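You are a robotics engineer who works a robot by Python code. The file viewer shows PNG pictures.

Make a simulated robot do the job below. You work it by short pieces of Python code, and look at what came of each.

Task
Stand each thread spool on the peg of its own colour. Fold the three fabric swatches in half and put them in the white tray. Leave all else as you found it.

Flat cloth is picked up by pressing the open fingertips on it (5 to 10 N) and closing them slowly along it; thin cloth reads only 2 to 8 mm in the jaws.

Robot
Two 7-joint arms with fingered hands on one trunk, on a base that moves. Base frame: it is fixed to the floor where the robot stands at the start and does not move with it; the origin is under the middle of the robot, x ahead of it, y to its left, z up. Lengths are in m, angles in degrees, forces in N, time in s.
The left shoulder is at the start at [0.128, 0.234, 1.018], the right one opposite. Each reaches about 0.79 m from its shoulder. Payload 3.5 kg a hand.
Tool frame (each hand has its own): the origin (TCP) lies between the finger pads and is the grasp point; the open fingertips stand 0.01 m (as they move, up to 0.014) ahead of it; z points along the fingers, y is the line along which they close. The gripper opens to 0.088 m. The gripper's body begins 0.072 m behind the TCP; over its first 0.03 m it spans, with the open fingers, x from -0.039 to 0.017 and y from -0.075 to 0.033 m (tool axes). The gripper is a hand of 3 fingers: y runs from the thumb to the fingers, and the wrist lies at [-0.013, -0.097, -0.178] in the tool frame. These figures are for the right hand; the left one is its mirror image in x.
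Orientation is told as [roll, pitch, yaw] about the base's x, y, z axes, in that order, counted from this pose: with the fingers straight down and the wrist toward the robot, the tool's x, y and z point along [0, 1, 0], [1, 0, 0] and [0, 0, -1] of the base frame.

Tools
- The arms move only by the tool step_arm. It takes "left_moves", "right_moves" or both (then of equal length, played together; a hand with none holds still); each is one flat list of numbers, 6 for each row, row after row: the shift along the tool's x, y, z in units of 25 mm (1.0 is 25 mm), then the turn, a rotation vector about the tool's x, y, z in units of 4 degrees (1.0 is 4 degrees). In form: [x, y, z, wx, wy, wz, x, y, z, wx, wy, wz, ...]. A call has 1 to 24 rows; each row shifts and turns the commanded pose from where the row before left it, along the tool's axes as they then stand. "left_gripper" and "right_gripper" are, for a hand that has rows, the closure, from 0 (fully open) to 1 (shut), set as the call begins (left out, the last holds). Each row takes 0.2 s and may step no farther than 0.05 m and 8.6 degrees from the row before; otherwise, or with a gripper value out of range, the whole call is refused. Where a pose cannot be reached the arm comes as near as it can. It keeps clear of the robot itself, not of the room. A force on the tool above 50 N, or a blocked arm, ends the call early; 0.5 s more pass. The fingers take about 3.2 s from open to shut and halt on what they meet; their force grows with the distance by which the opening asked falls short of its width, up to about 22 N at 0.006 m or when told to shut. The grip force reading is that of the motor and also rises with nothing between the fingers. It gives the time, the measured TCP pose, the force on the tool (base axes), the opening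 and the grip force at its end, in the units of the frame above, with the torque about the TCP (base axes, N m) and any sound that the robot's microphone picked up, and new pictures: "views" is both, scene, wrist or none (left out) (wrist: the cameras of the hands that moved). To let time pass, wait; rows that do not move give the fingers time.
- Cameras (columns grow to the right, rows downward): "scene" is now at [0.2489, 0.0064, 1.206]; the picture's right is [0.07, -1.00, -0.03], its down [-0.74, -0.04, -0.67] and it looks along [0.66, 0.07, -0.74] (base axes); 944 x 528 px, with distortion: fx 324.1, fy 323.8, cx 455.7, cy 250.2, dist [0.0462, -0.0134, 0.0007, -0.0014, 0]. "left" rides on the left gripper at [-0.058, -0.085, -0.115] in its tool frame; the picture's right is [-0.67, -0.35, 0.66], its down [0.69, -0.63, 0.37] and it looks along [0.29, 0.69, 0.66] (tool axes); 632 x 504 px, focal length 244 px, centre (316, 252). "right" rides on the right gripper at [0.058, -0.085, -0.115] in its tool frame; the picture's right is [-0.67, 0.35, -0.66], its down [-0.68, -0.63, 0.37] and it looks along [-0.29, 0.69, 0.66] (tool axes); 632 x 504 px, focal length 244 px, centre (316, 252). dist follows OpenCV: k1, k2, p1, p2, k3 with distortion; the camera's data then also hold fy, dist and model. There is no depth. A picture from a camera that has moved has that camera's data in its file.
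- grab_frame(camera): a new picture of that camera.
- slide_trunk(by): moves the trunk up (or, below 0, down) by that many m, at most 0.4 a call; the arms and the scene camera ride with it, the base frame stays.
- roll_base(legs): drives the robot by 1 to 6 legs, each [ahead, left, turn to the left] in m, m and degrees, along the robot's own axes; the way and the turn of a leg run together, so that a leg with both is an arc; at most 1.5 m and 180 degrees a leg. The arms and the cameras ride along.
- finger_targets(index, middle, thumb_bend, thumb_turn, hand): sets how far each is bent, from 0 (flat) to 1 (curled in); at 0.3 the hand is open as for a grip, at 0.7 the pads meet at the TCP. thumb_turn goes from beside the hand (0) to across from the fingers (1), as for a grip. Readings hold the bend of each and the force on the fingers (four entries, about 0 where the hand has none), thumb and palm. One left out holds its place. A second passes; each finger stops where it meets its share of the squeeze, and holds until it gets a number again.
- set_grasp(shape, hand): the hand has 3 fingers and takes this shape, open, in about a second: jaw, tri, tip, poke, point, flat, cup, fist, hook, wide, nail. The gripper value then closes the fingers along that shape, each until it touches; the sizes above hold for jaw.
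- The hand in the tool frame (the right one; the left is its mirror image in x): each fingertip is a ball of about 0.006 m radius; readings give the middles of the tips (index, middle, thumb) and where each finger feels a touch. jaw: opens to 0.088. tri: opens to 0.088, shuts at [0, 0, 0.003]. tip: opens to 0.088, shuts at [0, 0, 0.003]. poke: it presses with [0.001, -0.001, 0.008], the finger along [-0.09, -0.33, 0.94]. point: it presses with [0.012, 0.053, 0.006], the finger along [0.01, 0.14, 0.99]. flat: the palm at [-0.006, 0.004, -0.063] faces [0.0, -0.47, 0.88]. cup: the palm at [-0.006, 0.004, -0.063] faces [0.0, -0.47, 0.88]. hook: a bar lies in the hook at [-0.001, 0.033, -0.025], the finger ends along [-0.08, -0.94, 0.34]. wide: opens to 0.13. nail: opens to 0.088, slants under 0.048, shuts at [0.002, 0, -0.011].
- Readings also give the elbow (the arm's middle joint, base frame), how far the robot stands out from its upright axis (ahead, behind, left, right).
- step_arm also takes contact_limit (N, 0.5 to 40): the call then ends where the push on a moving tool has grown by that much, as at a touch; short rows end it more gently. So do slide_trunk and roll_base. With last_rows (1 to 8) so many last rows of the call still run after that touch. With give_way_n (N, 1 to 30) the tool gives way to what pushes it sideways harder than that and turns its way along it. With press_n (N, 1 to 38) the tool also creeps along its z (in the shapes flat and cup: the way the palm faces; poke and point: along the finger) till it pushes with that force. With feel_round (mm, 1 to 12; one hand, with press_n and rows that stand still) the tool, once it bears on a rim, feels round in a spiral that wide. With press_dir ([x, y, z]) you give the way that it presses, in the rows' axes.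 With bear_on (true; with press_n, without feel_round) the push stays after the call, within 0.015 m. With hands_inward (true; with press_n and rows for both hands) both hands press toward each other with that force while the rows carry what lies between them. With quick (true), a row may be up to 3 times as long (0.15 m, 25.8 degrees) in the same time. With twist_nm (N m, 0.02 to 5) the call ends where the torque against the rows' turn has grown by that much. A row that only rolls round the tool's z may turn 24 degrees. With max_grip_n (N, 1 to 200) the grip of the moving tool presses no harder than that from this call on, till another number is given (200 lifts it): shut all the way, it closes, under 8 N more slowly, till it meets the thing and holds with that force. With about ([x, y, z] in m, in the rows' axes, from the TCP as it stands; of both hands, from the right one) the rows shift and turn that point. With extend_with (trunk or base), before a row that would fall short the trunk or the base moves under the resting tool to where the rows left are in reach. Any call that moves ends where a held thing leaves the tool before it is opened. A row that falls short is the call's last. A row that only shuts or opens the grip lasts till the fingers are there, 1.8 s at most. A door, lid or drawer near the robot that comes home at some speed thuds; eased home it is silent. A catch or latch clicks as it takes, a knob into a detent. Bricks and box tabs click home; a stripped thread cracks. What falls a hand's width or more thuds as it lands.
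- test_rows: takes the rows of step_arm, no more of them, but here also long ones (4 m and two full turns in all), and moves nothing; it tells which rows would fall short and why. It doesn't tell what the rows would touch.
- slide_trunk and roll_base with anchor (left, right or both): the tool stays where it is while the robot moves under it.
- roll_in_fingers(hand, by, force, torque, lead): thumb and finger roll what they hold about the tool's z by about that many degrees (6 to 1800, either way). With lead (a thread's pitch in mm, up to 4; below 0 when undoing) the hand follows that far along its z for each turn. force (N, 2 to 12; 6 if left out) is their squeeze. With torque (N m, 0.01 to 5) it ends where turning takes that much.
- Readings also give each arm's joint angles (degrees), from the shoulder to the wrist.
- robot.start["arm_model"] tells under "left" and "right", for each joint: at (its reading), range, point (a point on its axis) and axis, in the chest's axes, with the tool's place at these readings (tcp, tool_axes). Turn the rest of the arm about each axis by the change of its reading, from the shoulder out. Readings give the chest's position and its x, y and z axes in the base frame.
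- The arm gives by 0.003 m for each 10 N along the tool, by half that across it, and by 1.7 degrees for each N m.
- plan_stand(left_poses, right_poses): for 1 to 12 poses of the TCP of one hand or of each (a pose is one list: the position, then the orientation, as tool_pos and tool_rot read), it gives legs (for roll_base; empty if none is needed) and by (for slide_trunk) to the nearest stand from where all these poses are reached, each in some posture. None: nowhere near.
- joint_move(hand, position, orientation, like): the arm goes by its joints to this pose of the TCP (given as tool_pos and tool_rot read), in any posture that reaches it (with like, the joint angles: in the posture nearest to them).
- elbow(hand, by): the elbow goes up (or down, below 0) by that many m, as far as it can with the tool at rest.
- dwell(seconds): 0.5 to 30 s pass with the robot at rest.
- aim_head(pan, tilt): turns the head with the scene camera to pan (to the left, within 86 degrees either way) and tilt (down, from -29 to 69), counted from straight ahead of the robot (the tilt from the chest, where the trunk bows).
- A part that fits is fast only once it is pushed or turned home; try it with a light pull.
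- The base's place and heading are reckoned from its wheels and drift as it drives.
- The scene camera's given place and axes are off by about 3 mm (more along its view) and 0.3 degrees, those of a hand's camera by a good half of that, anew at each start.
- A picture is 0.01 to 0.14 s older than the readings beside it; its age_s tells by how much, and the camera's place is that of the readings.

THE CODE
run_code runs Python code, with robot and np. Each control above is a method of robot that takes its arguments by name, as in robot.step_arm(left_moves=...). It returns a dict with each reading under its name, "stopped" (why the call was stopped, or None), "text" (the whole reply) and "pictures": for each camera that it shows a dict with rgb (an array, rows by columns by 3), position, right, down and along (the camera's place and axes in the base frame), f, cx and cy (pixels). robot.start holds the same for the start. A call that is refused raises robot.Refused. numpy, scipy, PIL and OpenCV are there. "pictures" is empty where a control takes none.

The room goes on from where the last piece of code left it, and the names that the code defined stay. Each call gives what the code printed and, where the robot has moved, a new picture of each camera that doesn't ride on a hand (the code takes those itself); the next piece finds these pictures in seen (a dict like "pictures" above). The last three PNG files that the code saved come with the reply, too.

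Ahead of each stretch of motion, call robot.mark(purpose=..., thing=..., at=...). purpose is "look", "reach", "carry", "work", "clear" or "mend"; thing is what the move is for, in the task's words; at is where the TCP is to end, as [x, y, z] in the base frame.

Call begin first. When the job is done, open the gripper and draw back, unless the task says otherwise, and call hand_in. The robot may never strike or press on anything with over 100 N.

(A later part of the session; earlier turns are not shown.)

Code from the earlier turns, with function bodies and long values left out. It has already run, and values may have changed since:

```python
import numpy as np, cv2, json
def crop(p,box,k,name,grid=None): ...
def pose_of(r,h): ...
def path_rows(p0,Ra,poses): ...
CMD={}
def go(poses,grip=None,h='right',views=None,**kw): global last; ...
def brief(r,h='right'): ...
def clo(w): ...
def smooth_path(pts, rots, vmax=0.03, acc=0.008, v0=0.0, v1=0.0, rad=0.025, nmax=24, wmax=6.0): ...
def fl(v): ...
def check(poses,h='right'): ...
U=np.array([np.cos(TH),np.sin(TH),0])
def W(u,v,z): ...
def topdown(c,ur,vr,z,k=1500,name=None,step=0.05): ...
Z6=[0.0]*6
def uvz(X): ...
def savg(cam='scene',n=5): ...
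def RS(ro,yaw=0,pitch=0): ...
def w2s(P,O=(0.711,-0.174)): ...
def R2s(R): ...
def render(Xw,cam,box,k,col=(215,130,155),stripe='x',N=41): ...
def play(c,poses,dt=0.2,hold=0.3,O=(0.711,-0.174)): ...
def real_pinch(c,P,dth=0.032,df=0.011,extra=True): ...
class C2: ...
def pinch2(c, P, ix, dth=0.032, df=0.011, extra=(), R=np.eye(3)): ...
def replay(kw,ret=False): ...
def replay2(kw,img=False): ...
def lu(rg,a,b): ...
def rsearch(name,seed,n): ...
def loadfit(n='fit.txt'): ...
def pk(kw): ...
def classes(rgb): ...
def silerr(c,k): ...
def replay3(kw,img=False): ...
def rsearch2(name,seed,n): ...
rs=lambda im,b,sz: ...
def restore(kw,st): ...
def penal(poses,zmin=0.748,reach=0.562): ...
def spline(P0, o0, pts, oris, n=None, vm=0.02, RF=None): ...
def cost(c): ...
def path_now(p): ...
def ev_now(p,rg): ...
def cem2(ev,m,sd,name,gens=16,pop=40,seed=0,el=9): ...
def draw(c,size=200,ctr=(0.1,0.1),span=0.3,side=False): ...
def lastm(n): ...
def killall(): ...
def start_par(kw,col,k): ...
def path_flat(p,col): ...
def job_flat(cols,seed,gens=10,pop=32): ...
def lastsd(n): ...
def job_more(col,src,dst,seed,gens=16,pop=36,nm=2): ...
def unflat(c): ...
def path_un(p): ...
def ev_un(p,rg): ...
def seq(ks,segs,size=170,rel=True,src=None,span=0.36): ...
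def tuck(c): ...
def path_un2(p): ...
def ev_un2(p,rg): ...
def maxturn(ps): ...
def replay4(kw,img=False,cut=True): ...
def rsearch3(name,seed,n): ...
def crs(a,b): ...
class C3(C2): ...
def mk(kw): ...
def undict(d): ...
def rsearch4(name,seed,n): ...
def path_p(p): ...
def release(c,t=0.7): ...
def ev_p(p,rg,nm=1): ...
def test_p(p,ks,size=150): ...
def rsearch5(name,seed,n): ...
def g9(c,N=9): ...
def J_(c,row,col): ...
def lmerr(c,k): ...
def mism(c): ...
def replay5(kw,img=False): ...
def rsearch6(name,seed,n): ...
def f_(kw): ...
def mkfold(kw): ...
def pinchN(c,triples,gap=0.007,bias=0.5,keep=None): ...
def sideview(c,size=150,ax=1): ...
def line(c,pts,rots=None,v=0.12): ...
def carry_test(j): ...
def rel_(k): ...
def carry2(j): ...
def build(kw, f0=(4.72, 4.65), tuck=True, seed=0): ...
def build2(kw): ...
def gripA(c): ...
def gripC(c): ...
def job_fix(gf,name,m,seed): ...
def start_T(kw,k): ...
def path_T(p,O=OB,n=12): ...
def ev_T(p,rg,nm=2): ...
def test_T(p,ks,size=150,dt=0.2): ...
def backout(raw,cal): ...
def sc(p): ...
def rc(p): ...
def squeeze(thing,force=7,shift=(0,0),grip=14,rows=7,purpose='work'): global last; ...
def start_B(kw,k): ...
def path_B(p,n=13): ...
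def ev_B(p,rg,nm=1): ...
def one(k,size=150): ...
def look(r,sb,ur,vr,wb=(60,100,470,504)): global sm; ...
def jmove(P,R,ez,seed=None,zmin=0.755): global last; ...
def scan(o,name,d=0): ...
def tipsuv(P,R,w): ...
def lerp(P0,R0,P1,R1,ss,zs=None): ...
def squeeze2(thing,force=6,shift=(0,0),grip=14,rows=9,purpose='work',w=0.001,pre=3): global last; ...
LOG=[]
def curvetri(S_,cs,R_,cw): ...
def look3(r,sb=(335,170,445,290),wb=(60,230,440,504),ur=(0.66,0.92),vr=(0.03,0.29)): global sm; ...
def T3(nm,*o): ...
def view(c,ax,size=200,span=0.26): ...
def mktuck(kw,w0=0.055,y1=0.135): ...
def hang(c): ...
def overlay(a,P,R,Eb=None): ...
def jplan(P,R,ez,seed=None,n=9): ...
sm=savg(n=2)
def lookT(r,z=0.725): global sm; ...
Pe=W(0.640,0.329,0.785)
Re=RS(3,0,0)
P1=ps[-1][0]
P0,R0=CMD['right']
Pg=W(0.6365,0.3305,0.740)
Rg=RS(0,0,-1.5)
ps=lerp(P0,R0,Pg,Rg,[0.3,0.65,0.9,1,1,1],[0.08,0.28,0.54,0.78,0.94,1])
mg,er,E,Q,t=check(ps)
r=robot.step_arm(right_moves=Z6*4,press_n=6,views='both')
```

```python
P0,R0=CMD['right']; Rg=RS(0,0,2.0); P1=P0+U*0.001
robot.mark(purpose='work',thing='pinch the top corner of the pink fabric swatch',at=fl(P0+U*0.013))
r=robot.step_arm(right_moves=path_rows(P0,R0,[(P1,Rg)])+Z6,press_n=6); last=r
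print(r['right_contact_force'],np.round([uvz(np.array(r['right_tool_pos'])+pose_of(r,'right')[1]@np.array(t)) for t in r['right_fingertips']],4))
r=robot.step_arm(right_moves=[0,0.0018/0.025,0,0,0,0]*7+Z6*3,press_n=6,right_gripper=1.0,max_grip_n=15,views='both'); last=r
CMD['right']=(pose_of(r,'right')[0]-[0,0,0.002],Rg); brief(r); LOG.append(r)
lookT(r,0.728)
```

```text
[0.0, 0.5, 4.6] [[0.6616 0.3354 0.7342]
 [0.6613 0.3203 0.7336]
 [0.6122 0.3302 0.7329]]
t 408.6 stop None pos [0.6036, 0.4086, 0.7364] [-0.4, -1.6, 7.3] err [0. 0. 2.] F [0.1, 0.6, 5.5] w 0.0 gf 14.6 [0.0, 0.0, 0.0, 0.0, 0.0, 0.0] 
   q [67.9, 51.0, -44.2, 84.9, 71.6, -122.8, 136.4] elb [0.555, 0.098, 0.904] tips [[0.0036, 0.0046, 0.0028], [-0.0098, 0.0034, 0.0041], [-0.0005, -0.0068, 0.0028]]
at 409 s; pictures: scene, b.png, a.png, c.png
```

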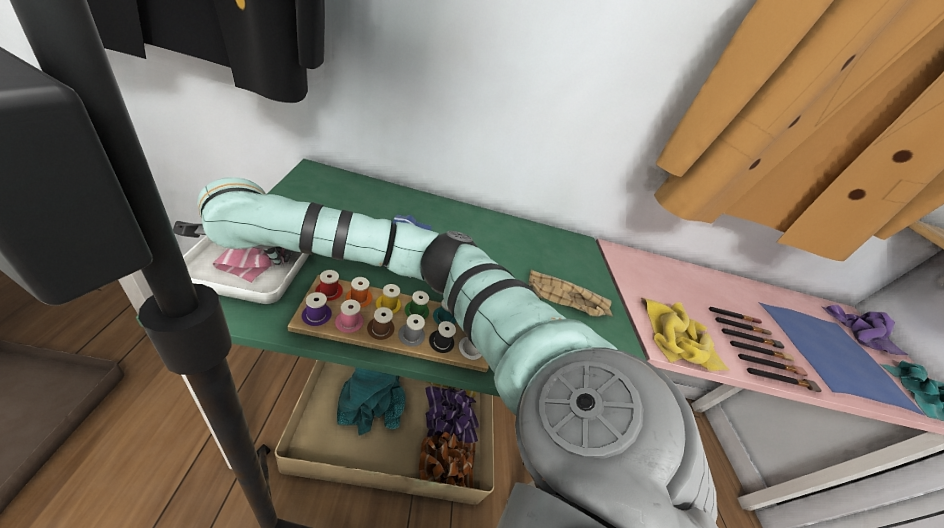

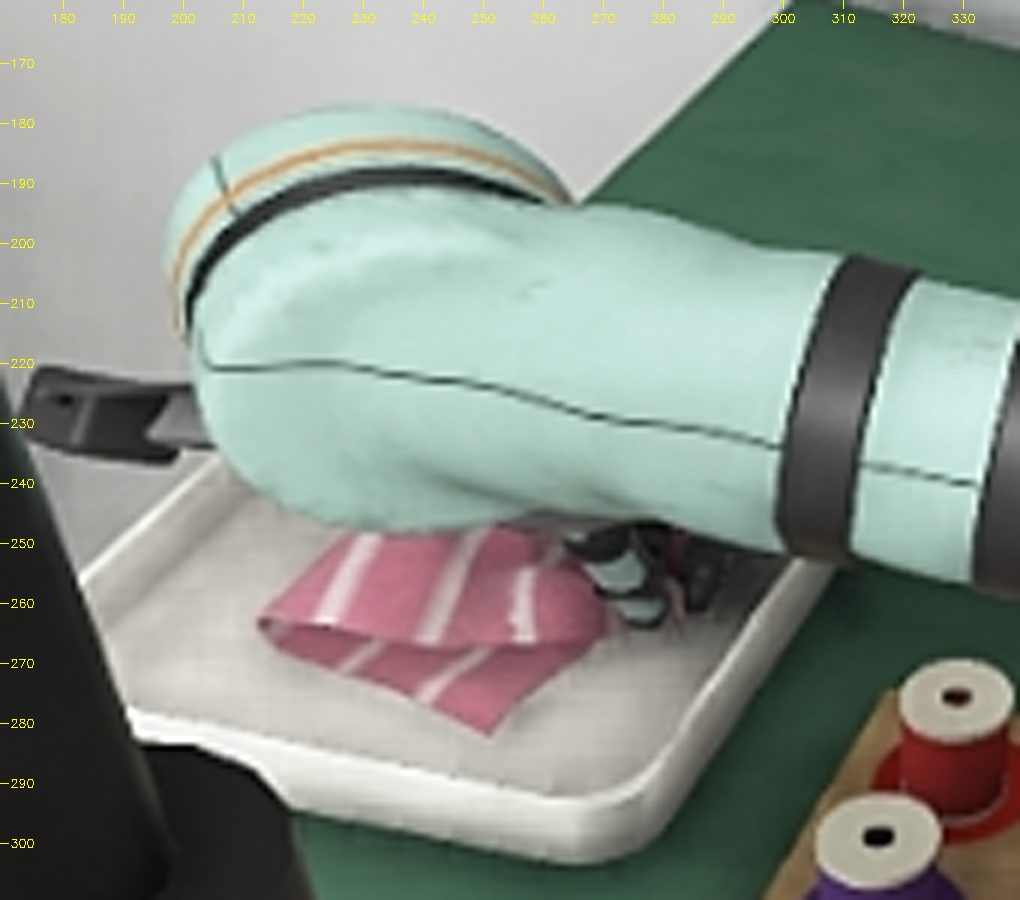

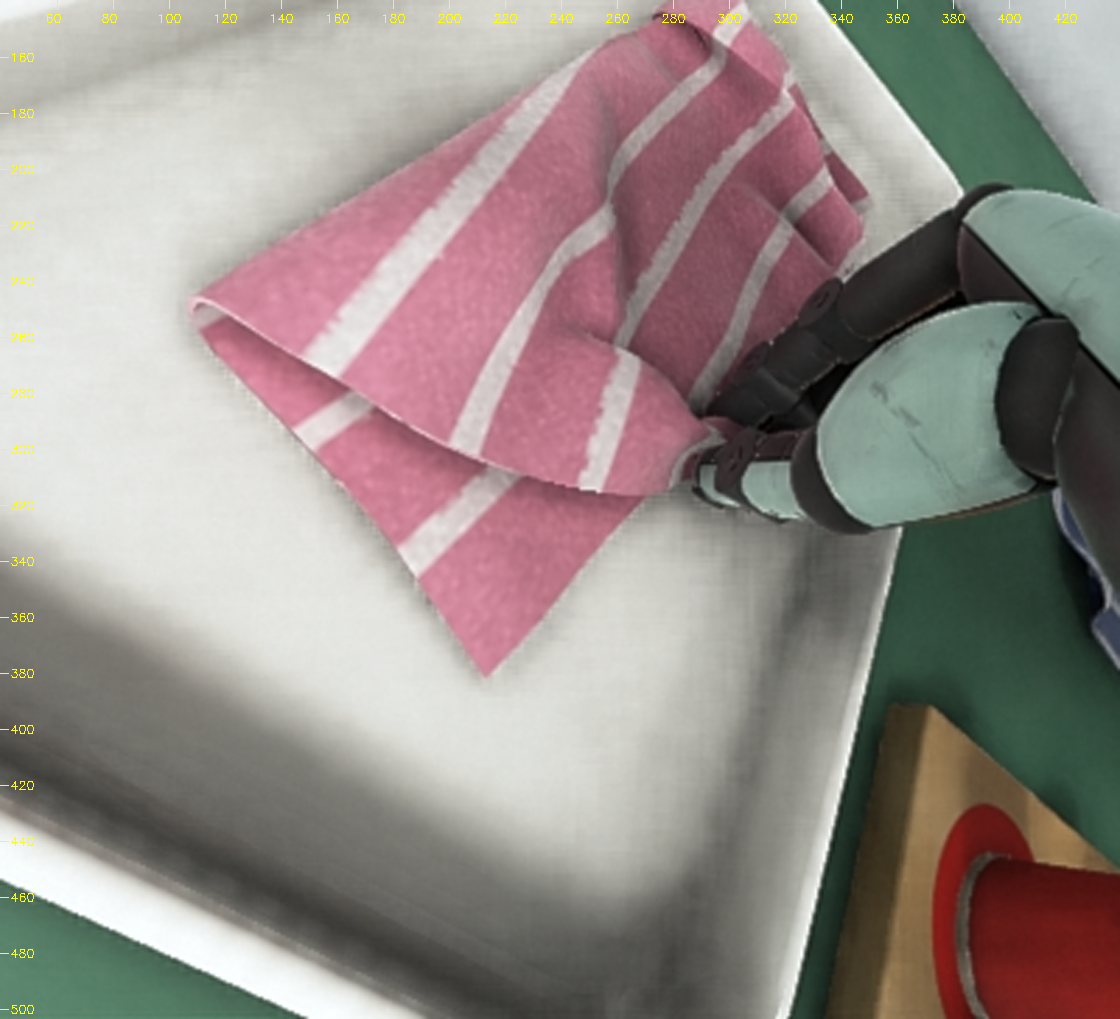

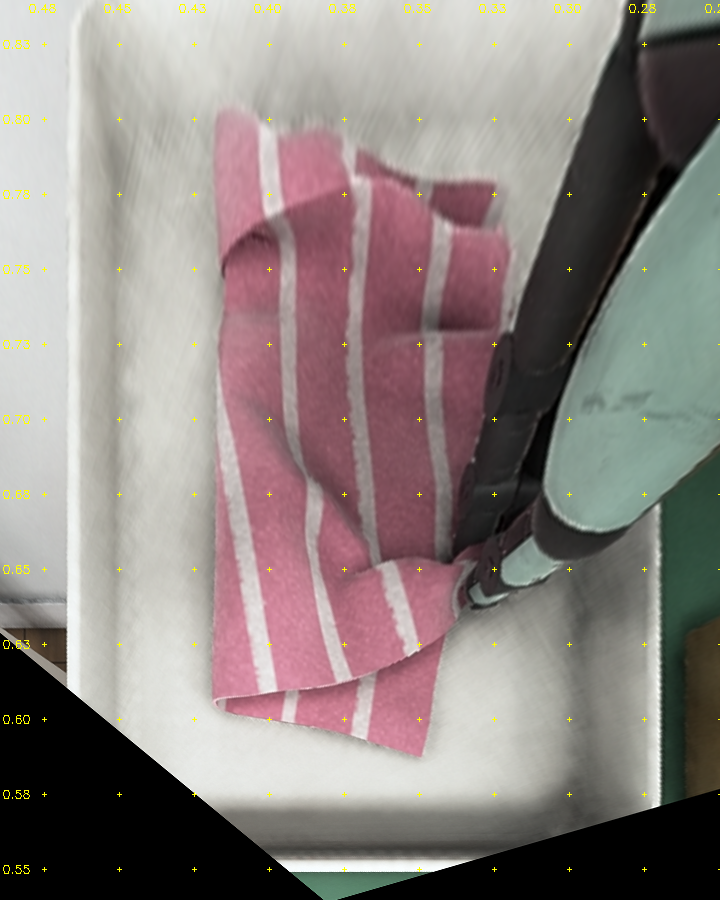

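```python
P0,R0=CMD['right']; print(uvz(P0))
Pe=W(0.604,0.360,0.750); Re=RS(0,5,0)
ps=smooth_path([P0,W(0.645,0.338,0.757),W(0.622,0.372,0.783),W(0.610,0.400,0.788),W(0.605,0.372,0.770),Pe],[(0,R0),(0.1,R0),(1,Re)],vmax=0.011,acc=0.003,rad=0.012)
mg,er,E,Q,t=check(ps); print(len(ps),mg,er,t,Q[-1].round(0),uvz(E[-1]),E[:,2].min())
assert mg>8 and er<1e-3 and E[:,2].min()>0.86
robot.mark(purpose='work',thing='fold pink fabric swatch in half: even up the near corners',at=fl(Pe))
r=go(ps,views='both'); brief(r); LOG.append(r)
lookT(r,0.728)
```

```text
[0.6498 0.3302 0.7344]
18 21.099503792320405 6.19355338543456e-08 every row is in reach [  73.   44.  -45.   82.   81. -136.  151.] [0.5423 0.0699 0.9043] 0.904040872056752
t 413.0 stop None pos [0.5548, 0.4323, 0.7499] [-0.2, 0.5, 2.3] err [ 0.3 -0.1 -0.1] F [0.7, -0.7, -0.3] w 0.0 gf 15.0 [0.1, 0.1, 0.0, 0.0, 0.0, 0.1] 
   q [72.4, 43.4, -43.9, 82.1, 80.5, -136.9, 150.7] elb [0.53, 0.136, 0.902] tips [[0.007, 0.0036, 0.0035], [-0.0101, 0.0006, 0.0028], [0.0002, -0.0059, 0.0033]]
at 413 s; pictures: scene, b.png, a.png, c.png
```

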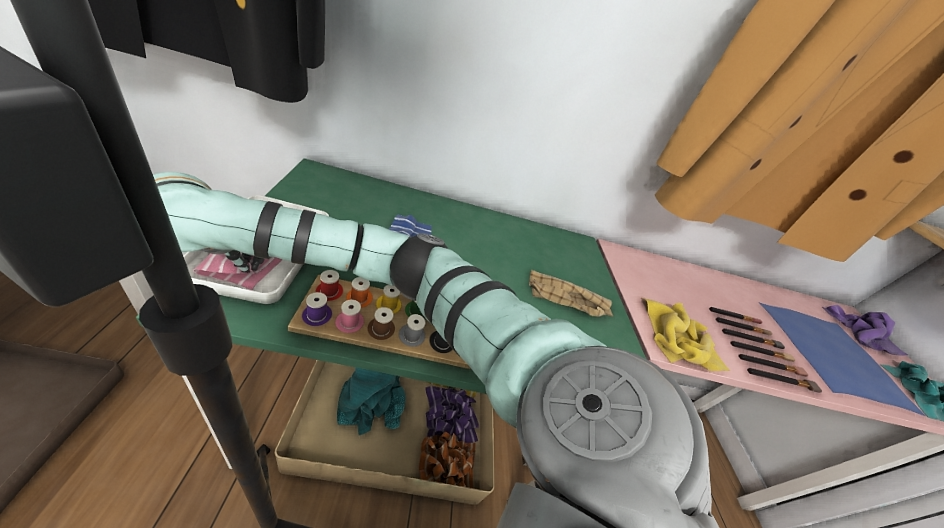

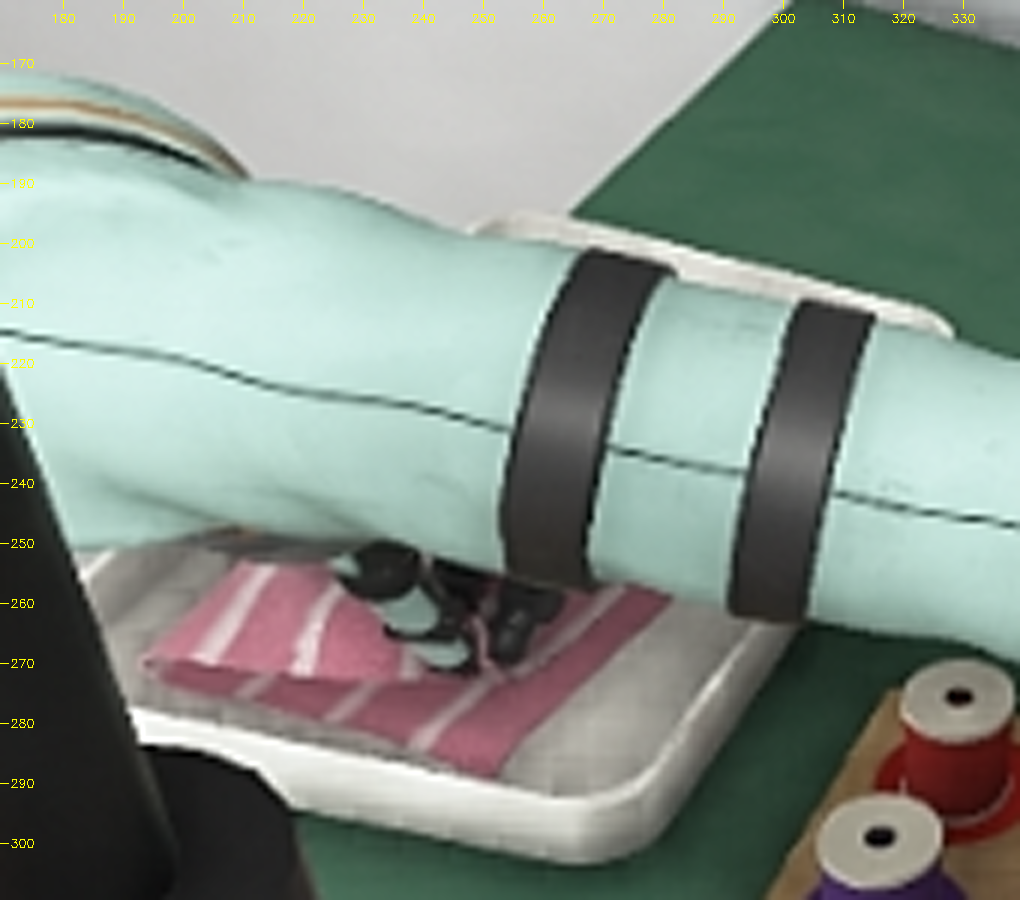

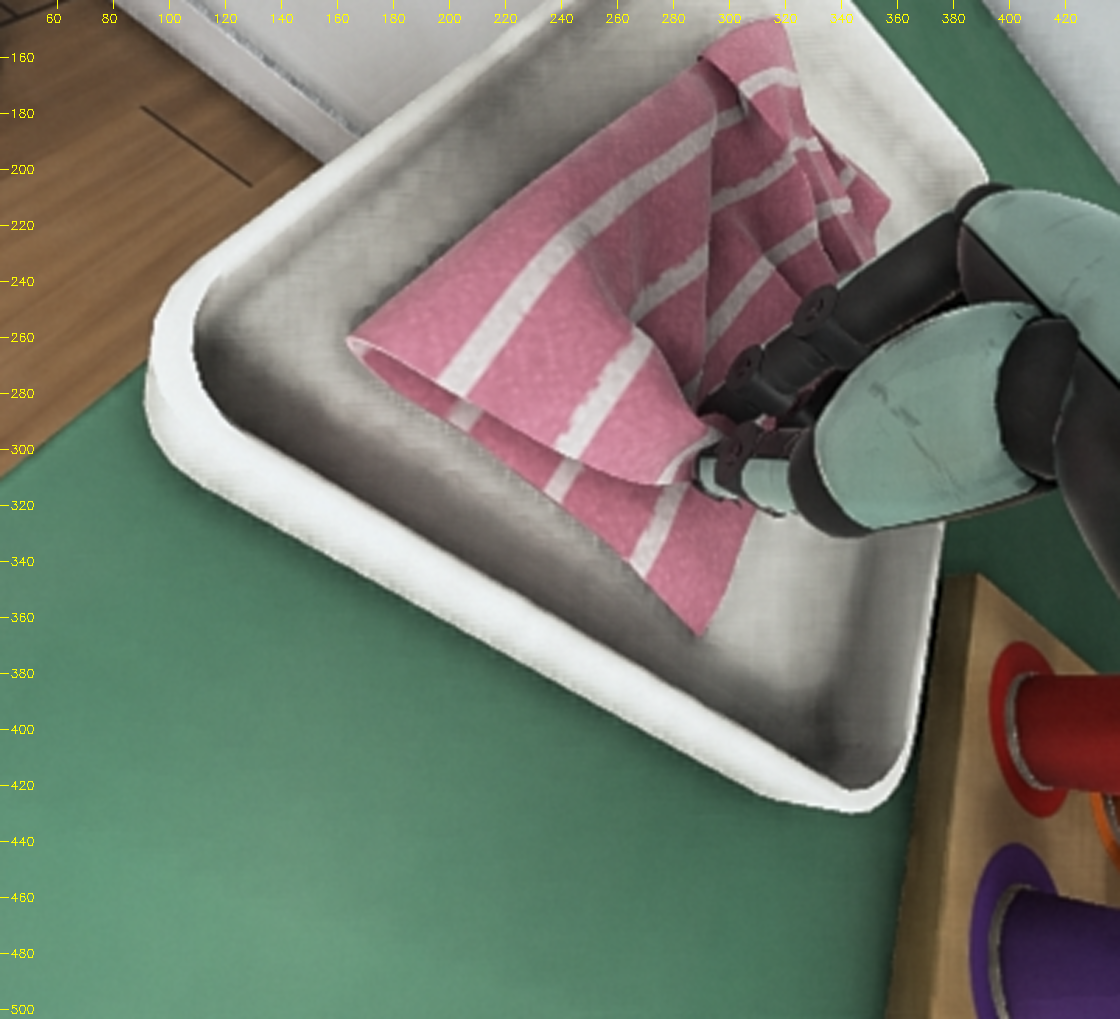

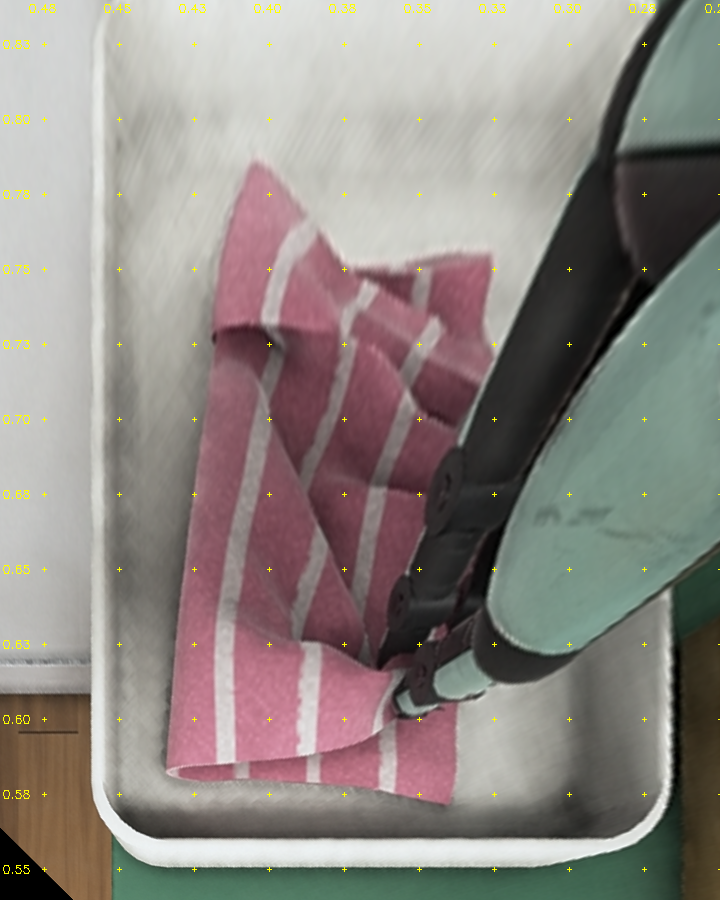

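```python
P0,R0=CMD['right']
ps=[(W(0.604,0.358,0.744),R0),(W(0.604,0.357,0.7405),R0)]
robot.mark(purpose='work',thing='smooth the pink fabric swatch corner',at=fl(W(0.614,0.356,0.7405)))
r=go(ps); print(r['right_contact_force'],r['right_tool_pos'])
ps=[(W(0.604+0.0014*i,0.357-0.0002*i,0.7405),R0) for i in range(1,8)]
r=go(ps,grip=clo(0.040)); print(r['right_contact_force'],r['right_width'])
P0,R0=CMD['right']; Pe=W(0.665,0.315,0.805); Re=RS(6,0,0)
ps=smooth_path([P0,W(0.616,0.355,0.785),Pe],[(0,R0),(0.3,R0),(1,Re)],vmax=0.016,acc=0.004,rad=0.025)
mg,er,E,Q,t=check(ps); print(len(ps),mg,er,t,Q[-1].round(0),uvz(E[-1]),E[:,2].min())
assert mg>8 and er<1e-3 and E[:,2].min()>0.86
robot.mark(purpose='clear',thing='pink fabric swatch',at=fl(Pe))
r=go(ps,views='both'); brief(r); LOG.append(r)
lookT(r,0.728)
```

```text
[-0.6, 0.8, 0.0] [0.5553, 0.4292, 0.7402]
[0.2, 0.1, -0.8] 0.0406
11 21.334625176460463 1.1228002707664849e-07 every row is in reach [  67.   58.  -34.   93.   79. -127.  137.] [0.5801 0.0009 0.9246] 0.8995999227456309
t 418.1 stop None pos [0.6215, 0.3949, 0.8043] [5.8, 0.3, 7.1] err [ 0.9 -0.5 -0.7] F [-1.2, -0.2, -1.6] w 0.0406 gf 0.1 [0.0, 0.1, 0.1, 0.0, 0.1, 0.0] 
   q [66.5, 57.9, -34.5, 93.1, 78.9, -126.4, 136.6] elb [0.576, 0.071, 0.925] tips [[0.0053, 0.0263, 0.0036], [-0.0094, 0.0257, 0.0031], [0.0003, -0.028, 0.0019]]
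at 418 s; pictures: scene, b.png, a.png, c.png
```

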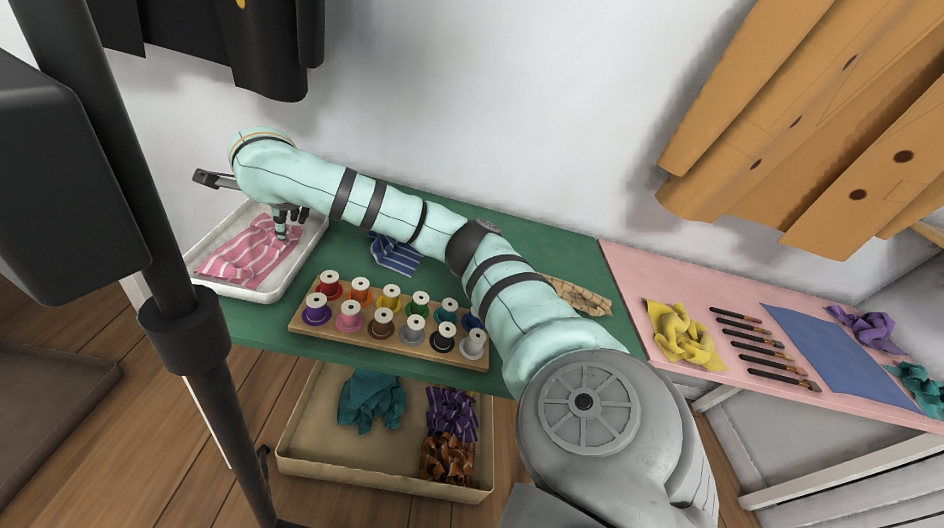

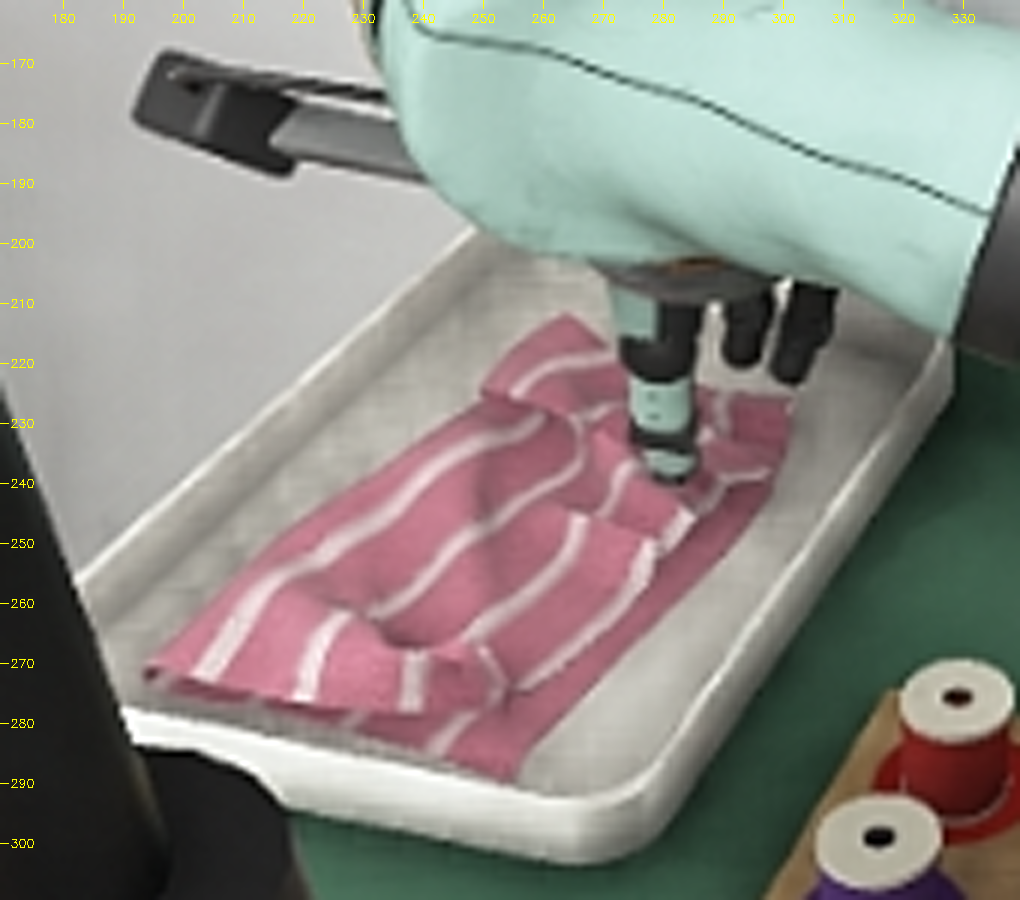

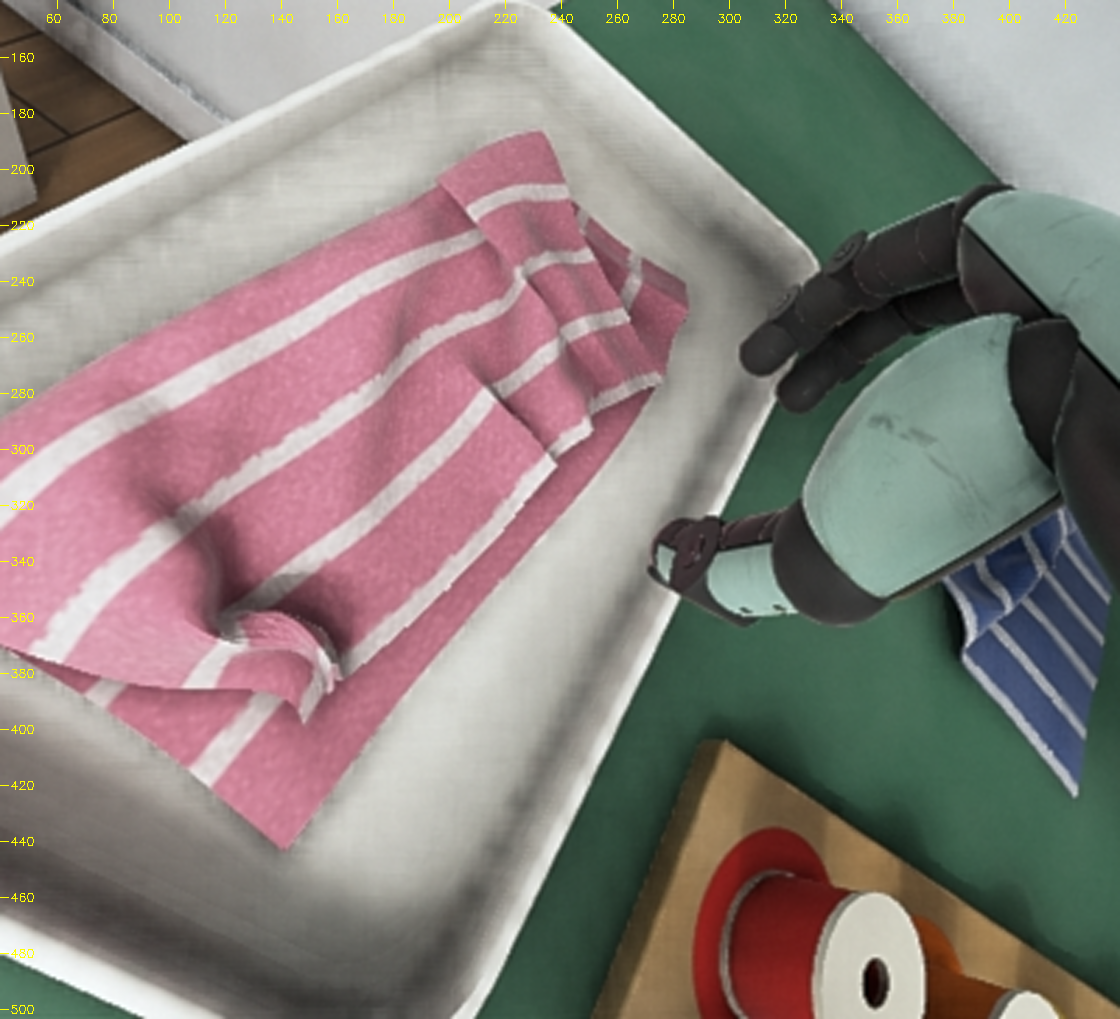

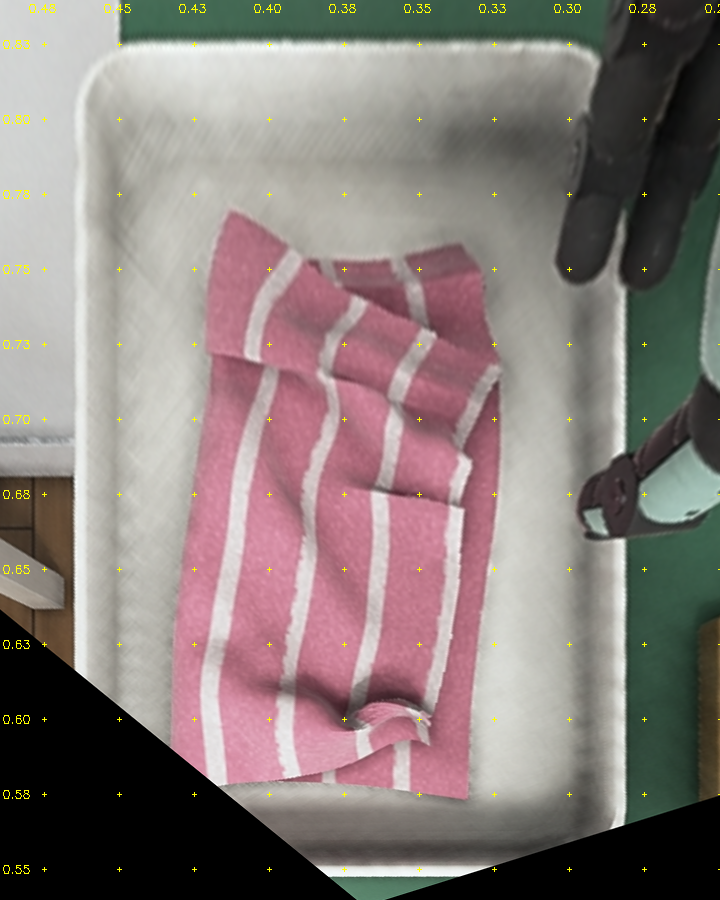

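```python
P0,R0=CMD['right']
Pg=W(0.686,0.347,0.745); Rg=RS(0,6,1.5)
print(tipsuv(Pg,Rg,0.0406))
ps=smooth_path([P0,W(0.686,0.347,0.785),Pg],[(0,R0),(0.7,Rg),(1,Rg)],vmax=0.014,acc=0.004,rad=0.025)
mg,er,E,Q,t=check(ps); print(len(ps),mg,er,t,Q[-1].round(0),uvz(E[-1]),E[:,2].min())
mg2,er2,E2,Q2,t2=check(ps+[(Pg+U*0.02-[0,0,0.006],Rg)]); print(mg2,er2,t2)
assert mg>8 and er<1e-3 and E[:,2].min()>0.86
robot.mark(purpose='reach',thing='pleats in the pink fabric swatch',at=fl(Pg))
r=go(ps)
r=robot.step_arm(right_moves=Z6*4,press_n=5,views='both'); last=r; CMD['right']=pose_of(r,'right'); brief(r); LOG.append(r)
print(np.round([uvz(np.array(r['right_tool_pos'])+pose_of(r,'right')[1]@np.array(t)) for t in r['right_fingertips']],4))
lookT(r,0.729)
```

```text
[array([0.7123, 0.3493, 0.7427]), array([0.7113, 0.3353, 0.7427]), array([0.6599, 0.3497, 0.7423])]
9 35.29428701444098 1.3524256892268412e-07 every row is in reach [  72.   47.  -42.   72.   68. -121.  132.] [0.5535 0.0567 0.9101] 0.9100977077595805
35.29428701444098 1.3984449107404368e-07 every row is in reach
t 421.4 stop None pos [0.6377, 0.4291, 0.7366] [-0.5, -1.2, 1.3] err [0. 0. 0.] F [0.6, 0.5, 2.3] w 0.0406 gf 0.0 [0.0, 0.0, 0.0, 0.0, 0.0, 0.0] 
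   q [71.5, 46.2, -41.7, 70.5, 66.9, -119.4, 131.3] elb [0.54, 0.125, 0.906] tips [[0.0053, 0.0263, 0.0036], [-0.0094, 0.0257, 0.0031], [0.0003, -0.028, 0.0019]]
[[0.7129 0.3489 0.7335]
 [0.7108 0.3343 0.7341]
 [0.6584 0.3495 0.7341]]
at 422 s; pictures: scene, b.png, a.png, c.png
```

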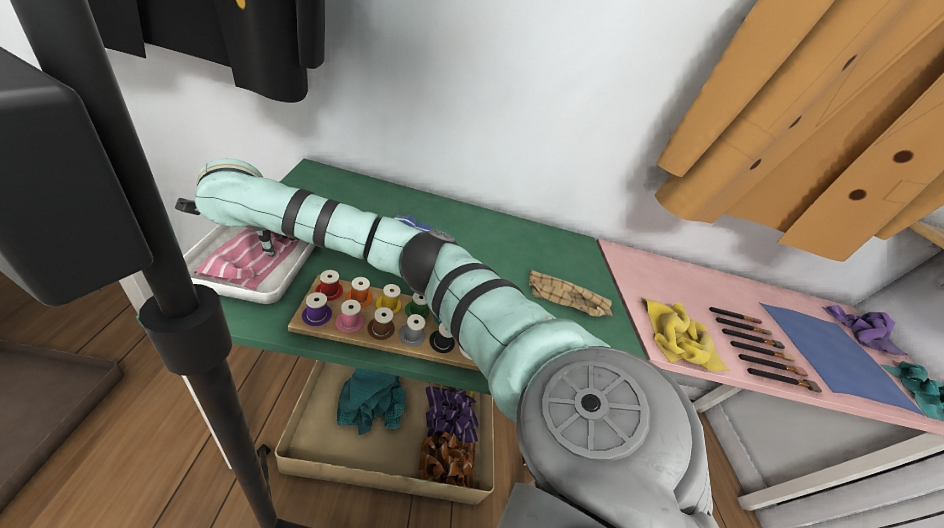

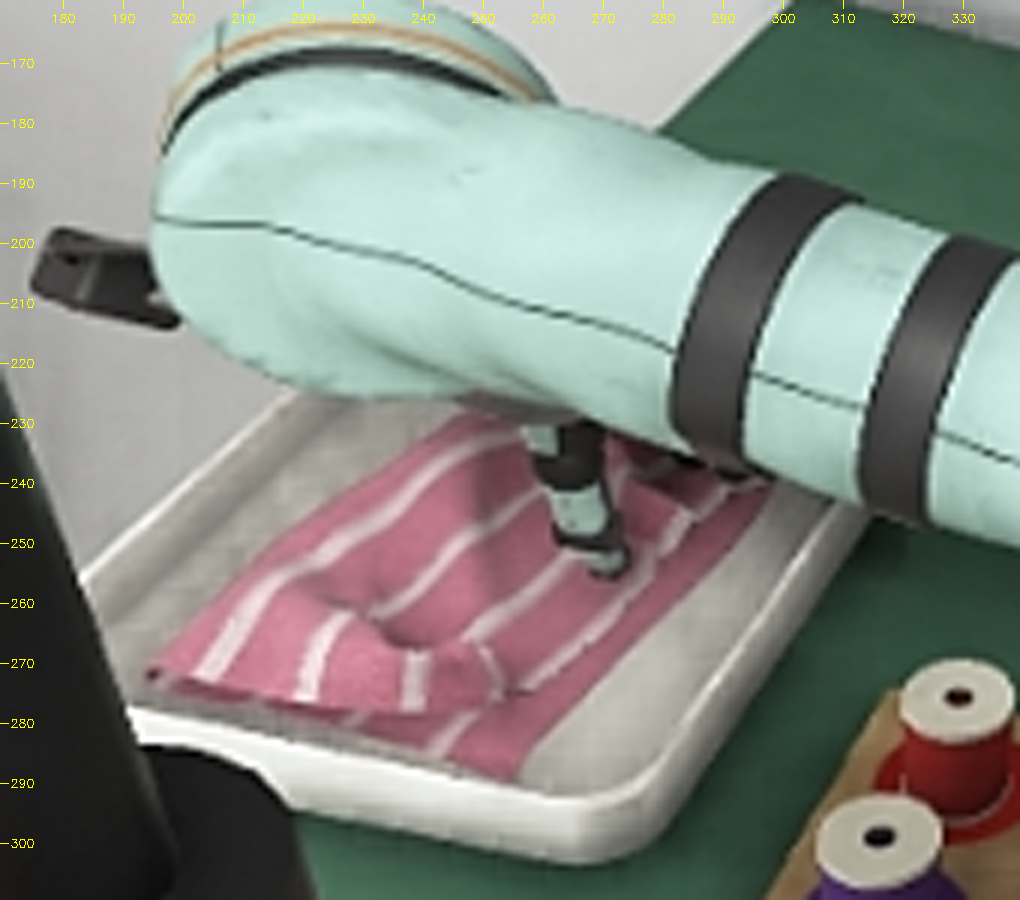

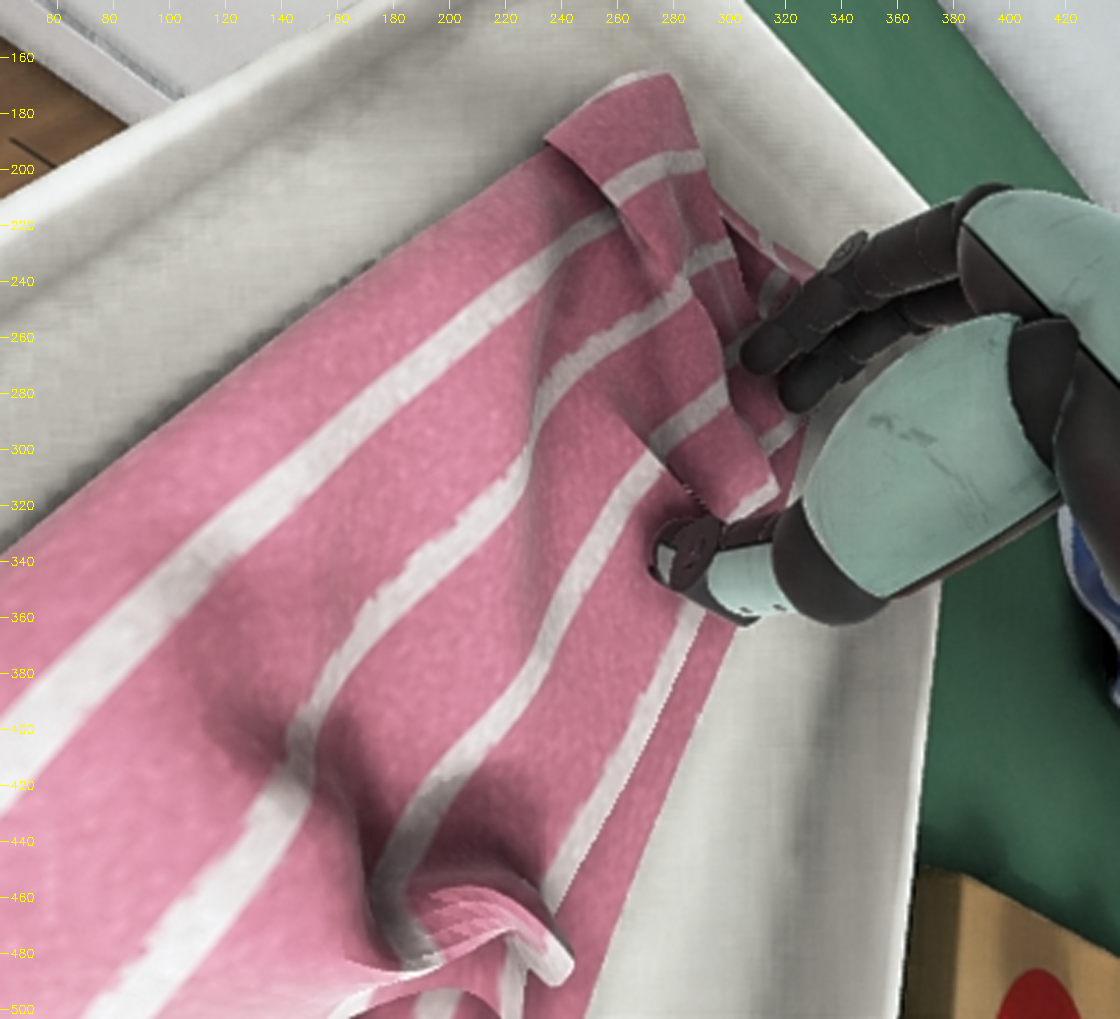

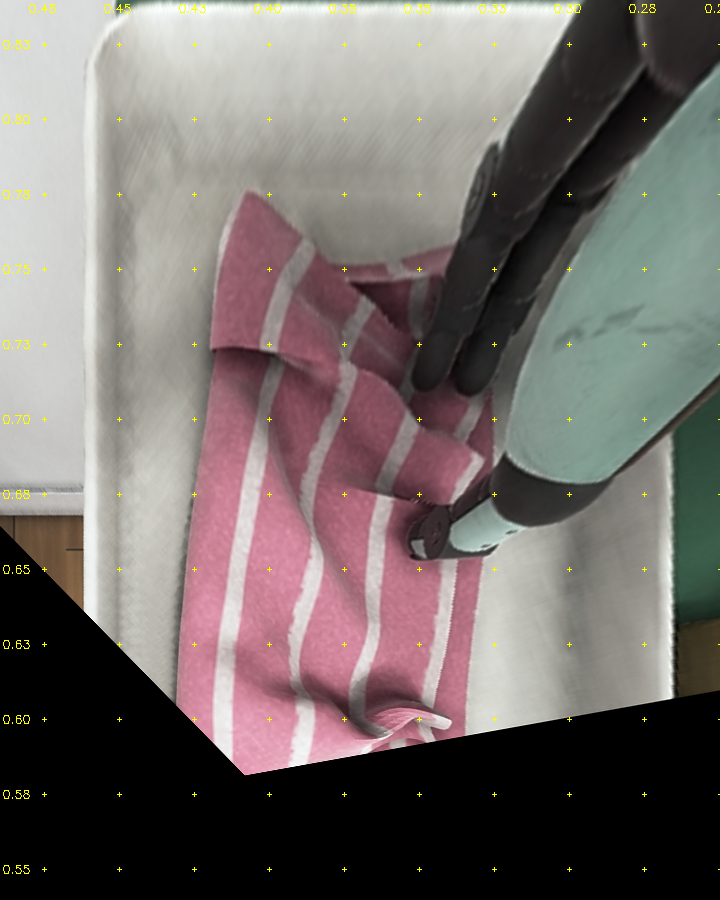

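```python
P0,R0=CMD['right']
robot.mark(purpose='work',thing='smooth the pleats out of the pink fabric swatch',at=fl(P0+U*0.017))
r=robot.step_arm(right_moves=[0,0.0028/0.025,0,0,0,0]*6+Z6,press_n=4.5,right_gripper=clo(0.075),views='both'); last=r
CMD['right']=(pose_of(r,'right')[0],Rg); brief(r); LOG.append(r)
print(np.round([uvz(np.array(r['right_tool_pos'])+pose_of(r,'right')[1]@np.array(t)) for t in r['right_fingertips']],4))
lookT(r,0.729)
```

```text
t 423.2 stop None pos [0.6538, 0.4299, 0.7358] [-0.5, -1.2, 1.3] err [0. 0. 0.] F [-0.8, 0.4, 5.7] w 0.0766 gf 0.2 [0.0, 0.0, 0.0, 0.1, 0.0, 0.0] 
   q [72.2, 46.5, -41.9, 67.1, 65.1, -115.4, 127.3] elb [0.541, 0.125, 0.91] tips [[0.0058, 0.0431, 0.0029], [-0.0102, 0.0446, 0.0035], [0.0003, -0.0447, 0.003]]
[[0.7458 0.3465 0.7338]
 [0.7456 0.3304 0.7333]
 [0.6579 0.3499 0.7319]]
at 424 s; pictures: scene, b.png, a.png, c.png
```

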